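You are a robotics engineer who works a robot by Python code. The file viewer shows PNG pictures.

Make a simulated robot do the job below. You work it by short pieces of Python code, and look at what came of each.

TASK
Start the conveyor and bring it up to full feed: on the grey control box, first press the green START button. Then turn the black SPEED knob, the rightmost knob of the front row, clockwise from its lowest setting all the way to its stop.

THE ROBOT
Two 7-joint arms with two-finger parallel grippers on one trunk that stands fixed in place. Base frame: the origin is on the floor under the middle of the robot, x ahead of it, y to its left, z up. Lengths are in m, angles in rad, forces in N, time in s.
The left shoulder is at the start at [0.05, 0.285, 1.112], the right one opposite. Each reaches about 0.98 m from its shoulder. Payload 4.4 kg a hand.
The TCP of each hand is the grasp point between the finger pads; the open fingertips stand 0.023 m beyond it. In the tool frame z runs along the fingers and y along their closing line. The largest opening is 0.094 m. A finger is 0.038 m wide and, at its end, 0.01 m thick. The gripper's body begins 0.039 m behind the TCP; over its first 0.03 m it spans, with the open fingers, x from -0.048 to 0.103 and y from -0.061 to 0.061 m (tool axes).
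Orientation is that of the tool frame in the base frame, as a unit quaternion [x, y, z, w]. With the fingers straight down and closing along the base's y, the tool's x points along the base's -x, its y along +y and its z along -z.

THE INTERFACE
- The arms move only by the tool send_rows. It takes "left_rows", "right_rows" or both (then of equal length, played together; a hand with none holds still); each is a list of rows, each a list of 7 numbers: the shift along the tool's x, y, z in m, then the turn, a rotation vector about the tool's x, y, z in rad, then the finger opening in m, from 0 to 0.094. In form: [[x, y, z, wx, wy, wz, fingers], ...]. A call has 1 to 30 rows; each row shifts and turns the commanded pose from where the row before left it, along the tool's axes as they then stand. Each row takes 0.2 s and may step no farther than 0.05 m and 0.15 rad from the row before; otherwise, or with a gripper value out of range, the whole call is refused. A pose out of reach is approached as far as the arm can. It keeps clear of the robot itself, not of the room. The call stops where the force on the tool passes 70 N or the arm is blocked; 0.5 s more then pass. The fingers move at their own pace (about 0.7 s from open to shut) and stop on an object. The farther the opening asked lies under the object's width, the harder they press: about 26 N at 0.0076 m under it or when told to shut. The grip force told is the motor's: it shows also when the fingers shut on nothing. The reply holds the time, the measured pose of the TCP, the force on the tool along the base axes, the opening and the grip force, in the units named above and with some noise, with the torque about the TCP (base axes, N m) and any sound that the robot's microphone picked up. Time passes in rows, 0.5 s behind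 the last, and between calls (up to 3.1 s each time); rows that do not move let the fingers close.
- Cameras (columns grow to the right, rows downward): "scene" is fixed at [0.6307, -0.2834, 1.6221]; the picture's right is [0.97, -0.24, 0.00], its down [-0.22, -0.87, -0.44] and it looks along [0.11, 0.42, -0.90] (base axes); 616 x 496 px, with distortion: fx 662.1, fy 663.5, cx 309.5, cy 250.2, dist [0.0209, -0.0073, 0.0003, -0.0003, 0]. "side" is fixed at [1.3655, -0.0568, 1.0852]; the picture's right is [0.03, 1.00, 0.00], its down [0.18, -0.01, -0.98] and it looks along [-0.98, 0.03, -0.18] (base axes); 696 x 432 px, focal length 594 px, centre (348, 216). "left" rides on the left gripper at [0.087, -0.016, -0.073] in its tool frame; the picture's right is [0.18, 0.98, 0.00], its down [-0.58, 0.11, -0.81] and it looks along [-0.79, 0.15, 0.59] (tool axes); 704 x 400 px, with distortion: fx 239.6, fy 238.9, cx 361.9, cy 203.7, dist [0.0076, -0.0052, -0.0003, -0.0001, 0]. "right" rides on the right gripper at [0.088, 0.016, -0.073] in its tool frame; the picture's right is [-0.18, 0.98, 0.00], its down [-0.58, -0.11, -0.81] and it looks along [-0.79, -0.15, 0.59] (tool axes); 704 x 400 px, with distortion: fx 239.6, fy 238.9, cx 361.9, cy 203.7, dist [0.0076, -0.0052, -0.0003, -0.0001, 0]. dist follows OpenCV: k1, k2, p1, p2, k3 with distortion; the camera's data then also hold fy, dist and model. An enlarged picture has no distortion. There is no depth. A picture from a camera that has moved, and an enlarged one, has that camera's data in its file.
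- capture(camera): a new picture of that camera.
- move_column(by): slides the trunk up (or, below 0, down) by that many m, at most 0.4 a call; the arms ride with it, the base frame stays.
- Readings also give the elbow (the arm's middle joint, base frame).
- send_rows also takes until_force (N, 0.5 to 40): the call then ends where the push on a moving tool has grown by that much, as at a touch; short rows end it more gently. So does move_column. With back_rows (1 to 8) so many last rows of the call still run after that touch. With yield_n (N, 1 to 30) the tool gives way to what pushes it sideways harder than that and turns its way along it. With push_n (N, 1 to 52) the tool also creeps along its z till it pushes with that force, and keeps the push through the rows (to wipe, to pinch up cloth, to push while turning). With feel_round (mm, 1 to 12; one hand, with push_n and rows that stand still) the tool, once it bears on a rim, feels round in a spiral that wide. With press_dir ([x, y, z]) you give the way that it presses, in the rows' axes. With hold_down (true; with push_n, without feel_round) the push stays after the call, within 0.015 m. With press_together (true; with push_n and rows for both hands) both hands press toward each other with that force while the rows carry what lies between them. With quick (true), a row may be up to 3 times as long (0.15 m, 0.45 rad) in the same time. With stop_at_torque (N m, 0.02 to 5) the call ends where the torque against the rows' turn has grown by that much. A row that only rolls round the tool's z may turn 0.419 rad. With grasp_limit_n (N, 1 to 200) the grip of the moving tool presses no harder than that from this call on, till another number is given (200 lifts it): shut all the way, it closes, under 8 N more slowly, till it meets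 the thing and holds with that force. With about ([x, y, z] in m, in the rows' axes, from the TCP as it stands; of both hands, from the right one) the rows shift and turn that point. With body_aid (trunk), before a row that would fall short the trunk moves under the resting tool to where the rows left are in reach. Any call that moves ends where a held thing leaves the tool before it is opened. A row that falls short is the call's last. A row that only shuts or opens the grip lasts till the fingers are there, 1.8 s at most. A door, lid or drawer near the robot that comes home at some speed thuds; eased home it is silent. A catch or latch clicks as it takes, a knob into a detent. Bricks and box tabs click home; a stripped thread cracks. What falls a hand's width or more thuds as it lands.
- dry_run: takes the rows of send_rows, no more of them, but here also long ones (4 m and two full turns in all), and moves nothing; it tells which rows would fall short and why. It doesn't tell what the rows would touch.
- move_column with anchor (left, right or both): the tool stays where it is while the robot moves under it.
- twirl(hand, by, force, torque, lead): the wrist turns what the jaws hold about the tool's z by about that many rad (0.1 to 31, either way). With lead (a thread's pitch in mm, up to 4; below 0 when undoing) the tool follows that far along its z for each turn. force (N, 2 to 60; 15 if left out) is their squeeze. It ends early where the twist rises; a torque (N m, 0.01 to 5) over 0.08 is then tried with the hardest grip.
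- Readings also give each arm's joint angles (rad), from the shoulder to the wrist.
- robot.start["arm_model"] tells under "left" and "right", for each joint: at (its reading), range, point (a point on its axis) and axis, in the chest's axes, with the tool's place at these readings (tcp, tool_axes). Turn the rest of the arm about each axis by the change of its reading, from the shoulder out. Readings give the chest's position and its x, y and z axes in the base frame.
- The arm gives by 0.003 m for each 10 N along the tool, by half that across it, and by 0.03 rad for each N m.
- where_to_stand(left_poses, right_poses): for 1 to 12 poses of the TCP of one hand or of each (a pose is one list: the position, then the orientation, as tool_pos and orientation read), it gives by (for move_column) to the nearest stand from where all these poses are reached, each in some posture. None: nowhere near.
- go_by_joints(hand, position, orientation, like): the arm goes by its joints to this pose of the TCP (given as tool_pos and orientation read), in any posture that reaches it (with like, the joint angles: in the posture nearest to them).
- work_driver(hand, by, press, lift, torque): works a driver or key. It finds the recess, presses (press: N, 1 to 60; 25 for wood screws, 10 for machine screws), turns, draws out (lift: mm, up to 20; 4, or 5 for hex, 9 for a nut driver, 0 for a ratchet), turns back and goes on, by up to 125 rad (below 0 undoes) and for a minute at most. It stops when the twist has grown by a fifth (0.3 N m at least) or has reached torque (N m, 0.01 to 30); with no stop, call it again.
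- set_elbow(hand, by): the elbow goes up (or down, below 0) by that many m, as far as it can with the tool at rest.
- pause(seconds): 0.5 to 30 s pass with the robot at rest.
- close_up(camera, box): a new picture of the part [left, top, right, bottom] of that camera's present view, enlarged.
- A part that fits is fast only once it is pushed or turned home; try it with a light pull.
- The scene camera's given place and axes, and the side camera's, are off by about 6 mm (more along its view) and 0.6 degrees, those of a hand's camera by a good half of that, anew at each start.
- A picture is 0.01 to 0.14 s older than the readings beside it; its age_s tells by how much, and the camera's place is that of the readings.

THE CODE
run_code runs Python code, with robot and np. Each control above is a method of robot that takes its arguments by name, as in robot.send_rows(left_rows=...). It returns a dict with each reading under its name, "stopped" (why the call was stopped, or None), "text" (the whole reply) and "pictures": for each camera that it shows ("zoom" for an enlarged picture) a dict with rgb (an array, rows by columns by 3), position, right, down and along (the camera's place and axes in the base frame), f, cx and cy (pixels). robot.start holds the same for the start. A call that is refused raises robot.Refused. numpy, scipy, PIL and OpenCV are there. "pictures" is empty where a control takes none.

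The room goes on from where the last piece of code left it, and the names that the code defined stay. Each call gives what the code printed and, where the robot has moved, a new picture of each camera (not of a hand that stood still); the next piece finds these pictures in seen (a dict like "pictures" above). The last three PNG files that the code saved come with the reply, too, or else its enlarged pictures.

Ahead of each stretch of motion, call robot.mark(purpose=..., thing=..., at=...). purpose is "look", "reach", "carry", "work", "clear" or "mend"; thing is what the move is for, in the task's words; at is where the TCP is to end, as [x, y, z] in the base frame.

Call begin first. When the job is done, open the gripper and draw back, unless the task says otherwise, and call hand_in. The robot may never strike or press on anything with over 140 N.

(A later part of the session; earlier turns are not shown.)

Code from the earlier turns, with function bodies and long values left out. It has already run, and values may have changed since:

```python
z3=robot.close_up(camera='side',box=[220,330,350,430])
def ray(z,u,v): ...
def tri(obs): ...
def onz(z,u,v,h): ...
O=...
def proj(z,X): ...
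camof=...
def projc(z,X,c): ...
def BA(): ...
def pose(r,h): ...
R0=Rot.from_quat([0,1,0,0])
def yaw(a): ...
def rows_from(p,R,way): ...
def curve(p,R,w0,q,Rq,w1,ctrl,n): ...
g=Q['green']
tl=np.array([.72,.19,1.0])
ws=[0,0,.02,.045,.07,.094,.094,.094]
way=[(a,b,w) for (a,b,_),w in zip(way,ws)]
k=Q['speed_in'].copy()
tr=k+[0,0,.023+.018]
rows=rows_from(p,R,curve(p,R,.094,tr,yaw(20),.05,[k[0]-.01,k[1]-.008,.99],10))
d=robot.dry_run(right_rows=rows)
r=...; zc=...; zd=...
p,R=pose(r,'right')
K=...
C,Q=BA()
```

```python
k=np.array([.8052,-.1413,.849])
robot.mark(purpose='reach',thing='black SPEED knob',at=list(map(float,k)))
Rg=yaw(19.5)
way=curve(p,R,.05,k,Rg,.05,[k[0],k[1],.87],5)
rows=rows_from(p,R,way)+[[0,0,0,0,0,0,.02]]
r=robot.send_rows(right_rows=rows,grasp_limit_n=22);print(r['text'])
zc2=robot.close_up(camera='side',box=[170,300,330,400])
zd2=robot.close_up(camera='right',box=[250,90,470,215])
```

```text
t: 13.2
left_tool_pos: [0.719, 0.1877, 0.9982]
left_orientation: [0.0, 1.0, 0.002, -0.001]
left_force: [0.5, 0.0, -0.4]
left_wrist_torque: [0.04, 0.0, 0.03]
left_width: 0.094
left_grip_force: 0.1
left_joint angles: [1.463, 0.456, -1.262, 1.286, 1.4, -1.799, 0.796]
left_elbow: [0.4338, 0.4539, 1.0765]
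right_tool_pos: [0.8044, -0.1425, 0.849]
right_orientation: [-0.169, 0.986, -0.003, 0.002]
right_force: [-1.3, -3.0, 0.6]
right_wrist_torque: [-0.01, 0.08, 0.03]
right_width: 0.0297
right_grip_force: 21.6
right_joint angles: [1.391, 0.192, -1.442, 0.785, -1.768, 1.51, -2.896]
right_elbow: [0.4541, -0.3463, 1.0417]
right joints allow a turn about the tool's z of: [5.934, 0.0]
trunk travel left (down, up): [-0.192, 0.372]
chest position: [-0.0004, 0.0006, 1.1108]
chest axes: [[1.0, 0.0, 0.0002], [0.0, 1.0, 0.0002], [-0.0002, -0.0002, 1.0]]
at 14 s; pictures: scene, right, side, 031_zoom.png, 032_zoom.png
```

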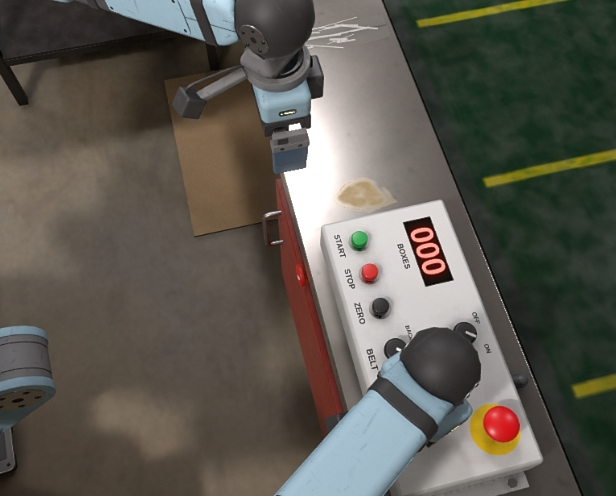

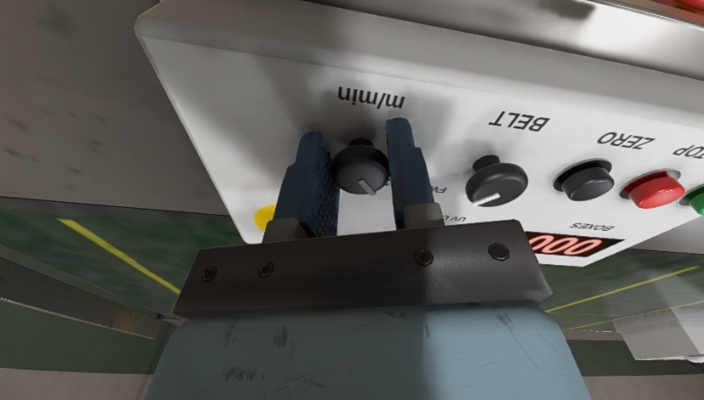

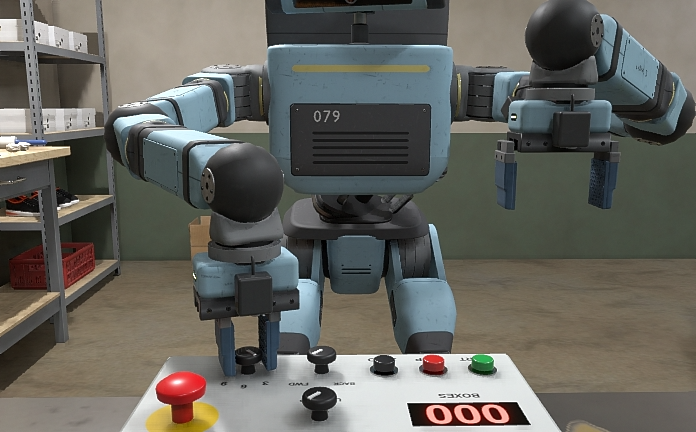

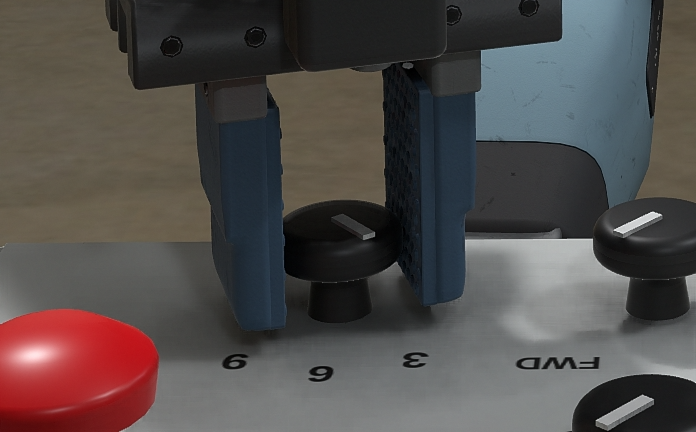

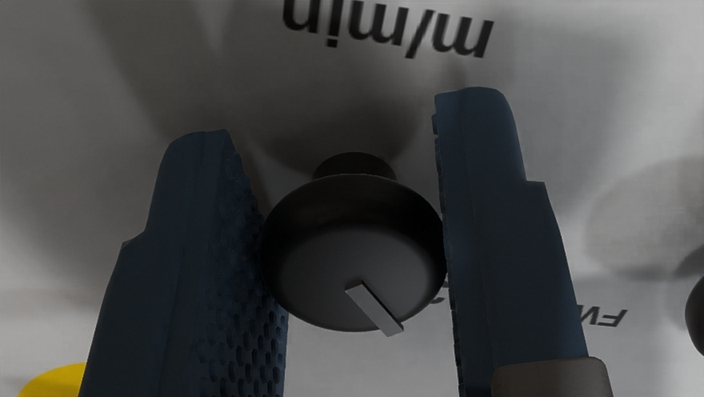

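```python
robot.mark(purpose='work',thing='black SPEED knob',at=list(map(float,k)))
steps=[.06,.11]+[.13]*7+[.1,.07,.05]+[.035]*8
rows=[[0,0,0,0,0,a,.02] for a in steps]
rows[0][1]=-.0005
print(sum(steps))
r=robot.send_rows(right_rows=rows,stop_at_torque=.3);print(r['text'])
p,R=pose(r,'right');print((R*R0.inv()).as_euler('zyx',degrees=True))
zc3=robot.close_up(camera='side',box=[170,300,330,400])
zd3=robot.close_up(camera='right',box=[250,90,470,215])
```

```text
1.58
t: 17.6
left_tool_pos: [0.7192, 0.1879, 0.998]
left_orientation: [0.0, 1.0, 0.002, -0.001]
left_force: [-0.4, 0.8, -0.2]
left_wrist_torque: [0.02, 0.01, 0.01]
left_width: 0.094
left_grip_force: 0.0
left_joint angles: [1.463, 0.456, -1.262, 1.286, 1.4, -1.799, 0.796]
left_elbow: [0.4334, 0.4523, 1.073]
right_tool_pos: [0.804, -0.1409, 0.8487]
right_orientation: [0.511, 0.859, 0.004, 0.002]
right_force: [-1.3, 0.8, 0.4]
right_wrist_torque: [0.12, -0.22, -0.05]
right_width: 0.0296
right_grip_force: 20.8
right_joint angles: [1.375, 0.19, -1.4, 0.784, -1.801, 1.522, -1.485]
right_elbow: [0.4593, -0.3451, 1.0336]
right joints allow a turn about the tool's z of: [4.538, -1.396]
trunk travel left (down, up): [-0.189, 0.374]
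chest position: [-0.0003, 0.0009, 1.1108]
chest axes: [[1.0, 0.0, 0.0], [0.0, 1.0, -0.0001], [0.0, 0.0001, 1.0]]
heard: click, click
stopped in row 17 (right hand): the torque grew by the amount asked; the commanded pose is now the measured one
[-61.4939  -0.4315   0.2769]
at 18 s; pictures: scene, right, side, 035_zoom.png, 036_zoom.png
```

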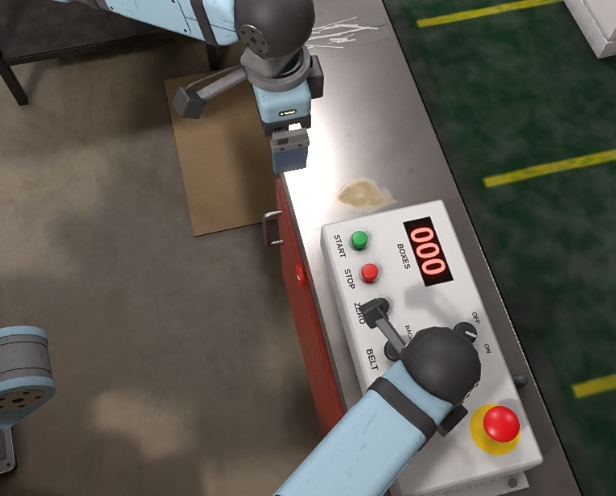

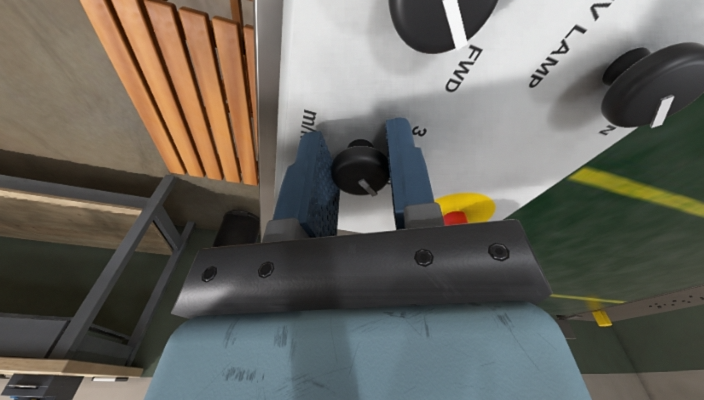

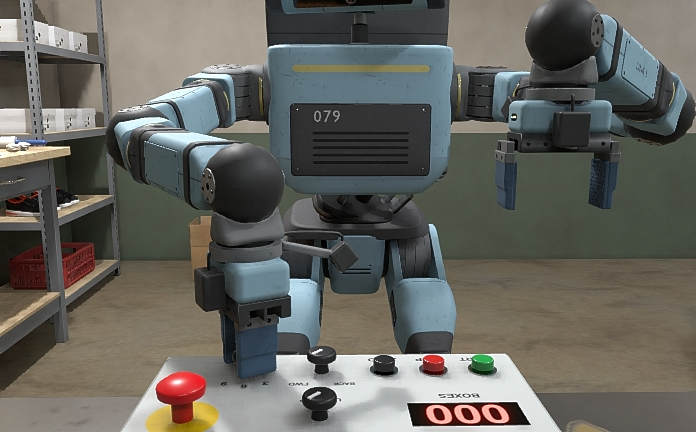

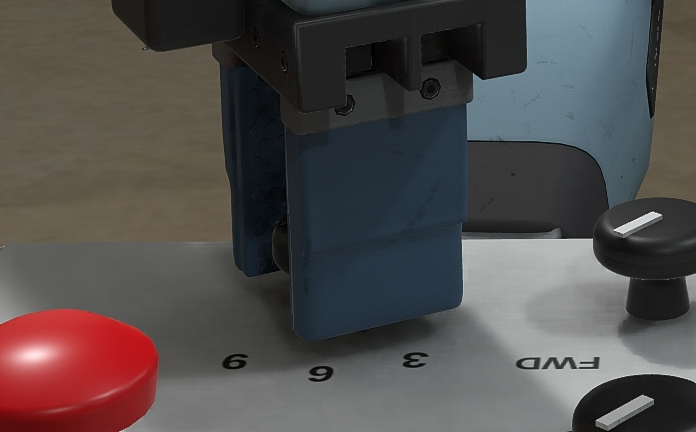

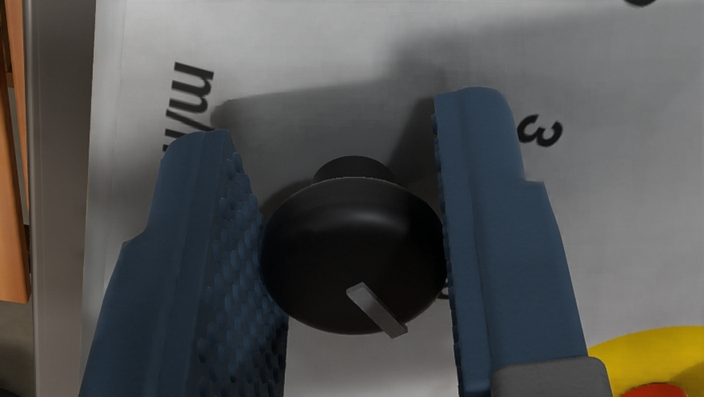

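```python
te=np.array([.73,-.21,.99])
robot.mark(purpose='clear',thing='black SPEED knob',at=list(map(float,te)))
way=curve(p,R,.05,te,R,.05,[p[0],p[1],.97],8)
ws=[.05,.05,.055,.07,.085,.094,.094,.094]
way=[(a,b,w) for (a,b,_),w in zip(way,ws)]
rows=[[0,0,0,0,0,0,.05]]+rows_from(p,R,way)
d=robot.dry_run(right_rows=rows);print(d['text'])
if 'every row' in d['text']:
    r=robot.send_rows(right_rows=rows);print(r['text'])
    ze=robot.close_up(camera='side',box=[220,330,350,430])
    zf=robot.close_up(camera='scene',box=[350,320,480,450])
```

```text
every row is in reach
t: 20.8
left_tool_pos: [0.7191, 0.1877, 0.9981]
left_orientation: [0.0, 1.0, 0.002, -0.001]
left_force: [0.3, 0.3, 0.1]
left_wrist_torque: [0.01, 0.02, 0.0]
left_width: 0.094
left_grip_force: 0.1
left_joint angles: [1.463, 0.456, -1.26, 1.286, 1.4, -1.799, 0.796]
left_elbow: [0.4334, 0.4523, 1.073]
right_tool_pos: [0.7295, -0.2096, 0.9935]
right_orientation: [0.511, 0.86, 0.003, 0.003]
right_force: [-0.5, -0.7, 0.7]
right_wrist_torque: [0.01, -0.01, 0.01]
right_width: 0.0935
right_grip_force: 0.2
right_joint angles: [1.499, 0.494, -1.332, 1.267, -1.698, 1.738, -1.314]
right_elbow: [0.4288, -0.4672, 1.0865]
right joints allow a turn about the tool's z of: [4.363, -1.571]
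trunk travel left (down, up): [-0.189, 0.374]
chest position: [-0.0004, 0.0008, 1.1108]
chest axes: [[1.0, 0.0, 0.0001], [0.0, 1.0, 0.0001], [-0.0001, -0.0001, 1.0]]
at 21 s; pictures: scene, right, side, 040_zoom.png, 041_zoom.png
```

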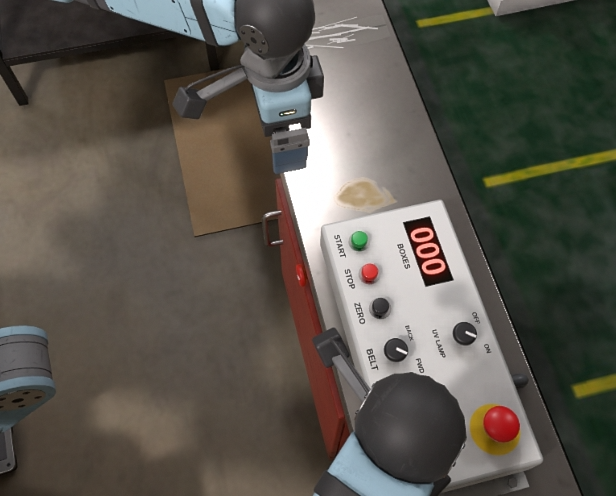

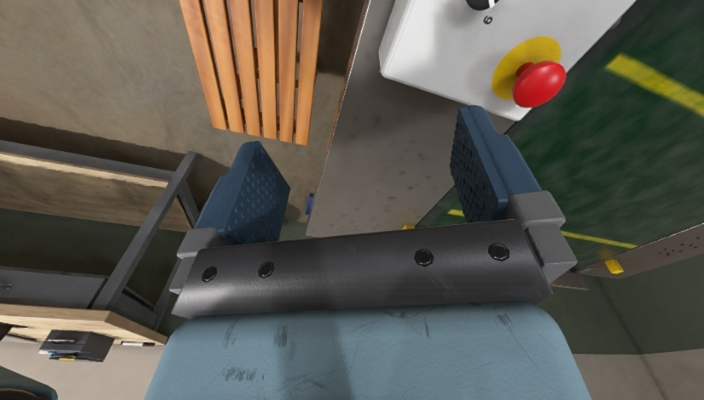

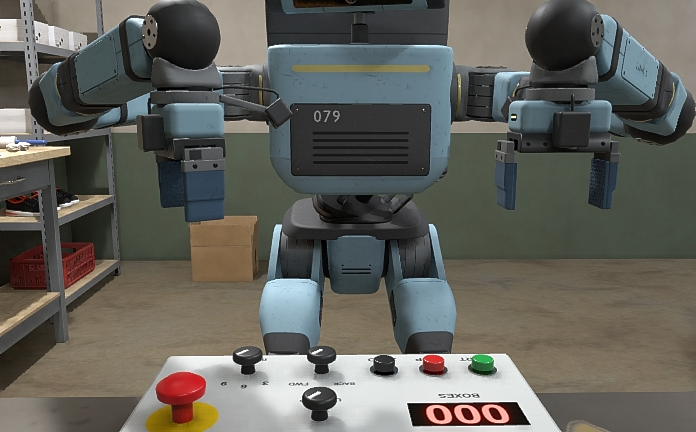

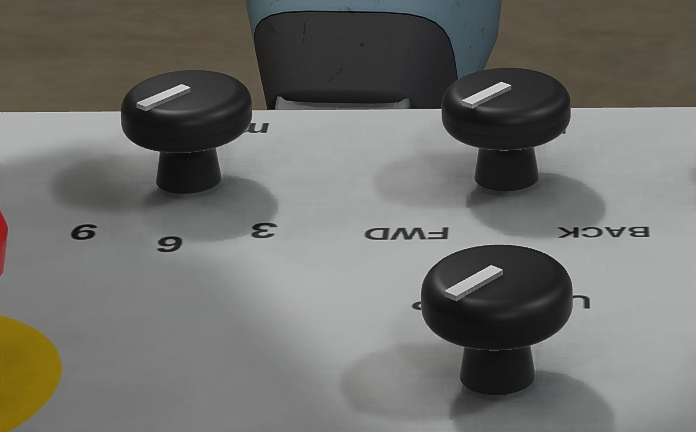

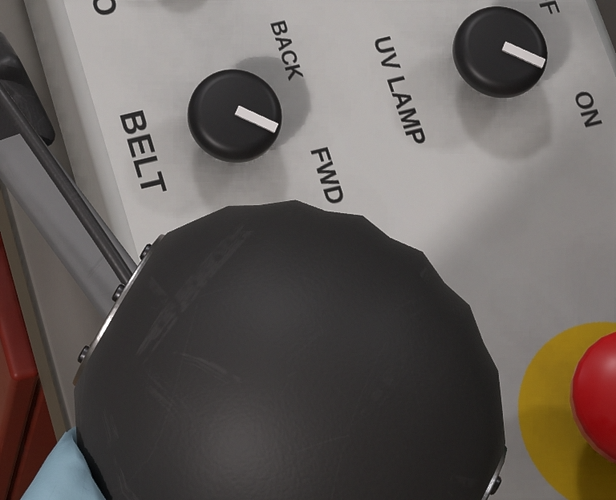

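```python
for z,a,b in((z3,(187,87),(218,106)),(ze,(186,87),(142,107))):
    v=onz(z,*b,.843)-onz(z,*a,.843);print(np.degrees(np.arctan2(v[1],v[0])))
v=Q['nine']-Q['speed_in'];print('9 mark',np.degrees(np.arctan2(v[1],v[0])))
```

```text
37.93103998394786
-37.370587713349416
9 mark -38.746830536072025
at 21 s; pictures: none, as the robot has not moved
```

Request:
hand_in()

```text
Handed in.
```

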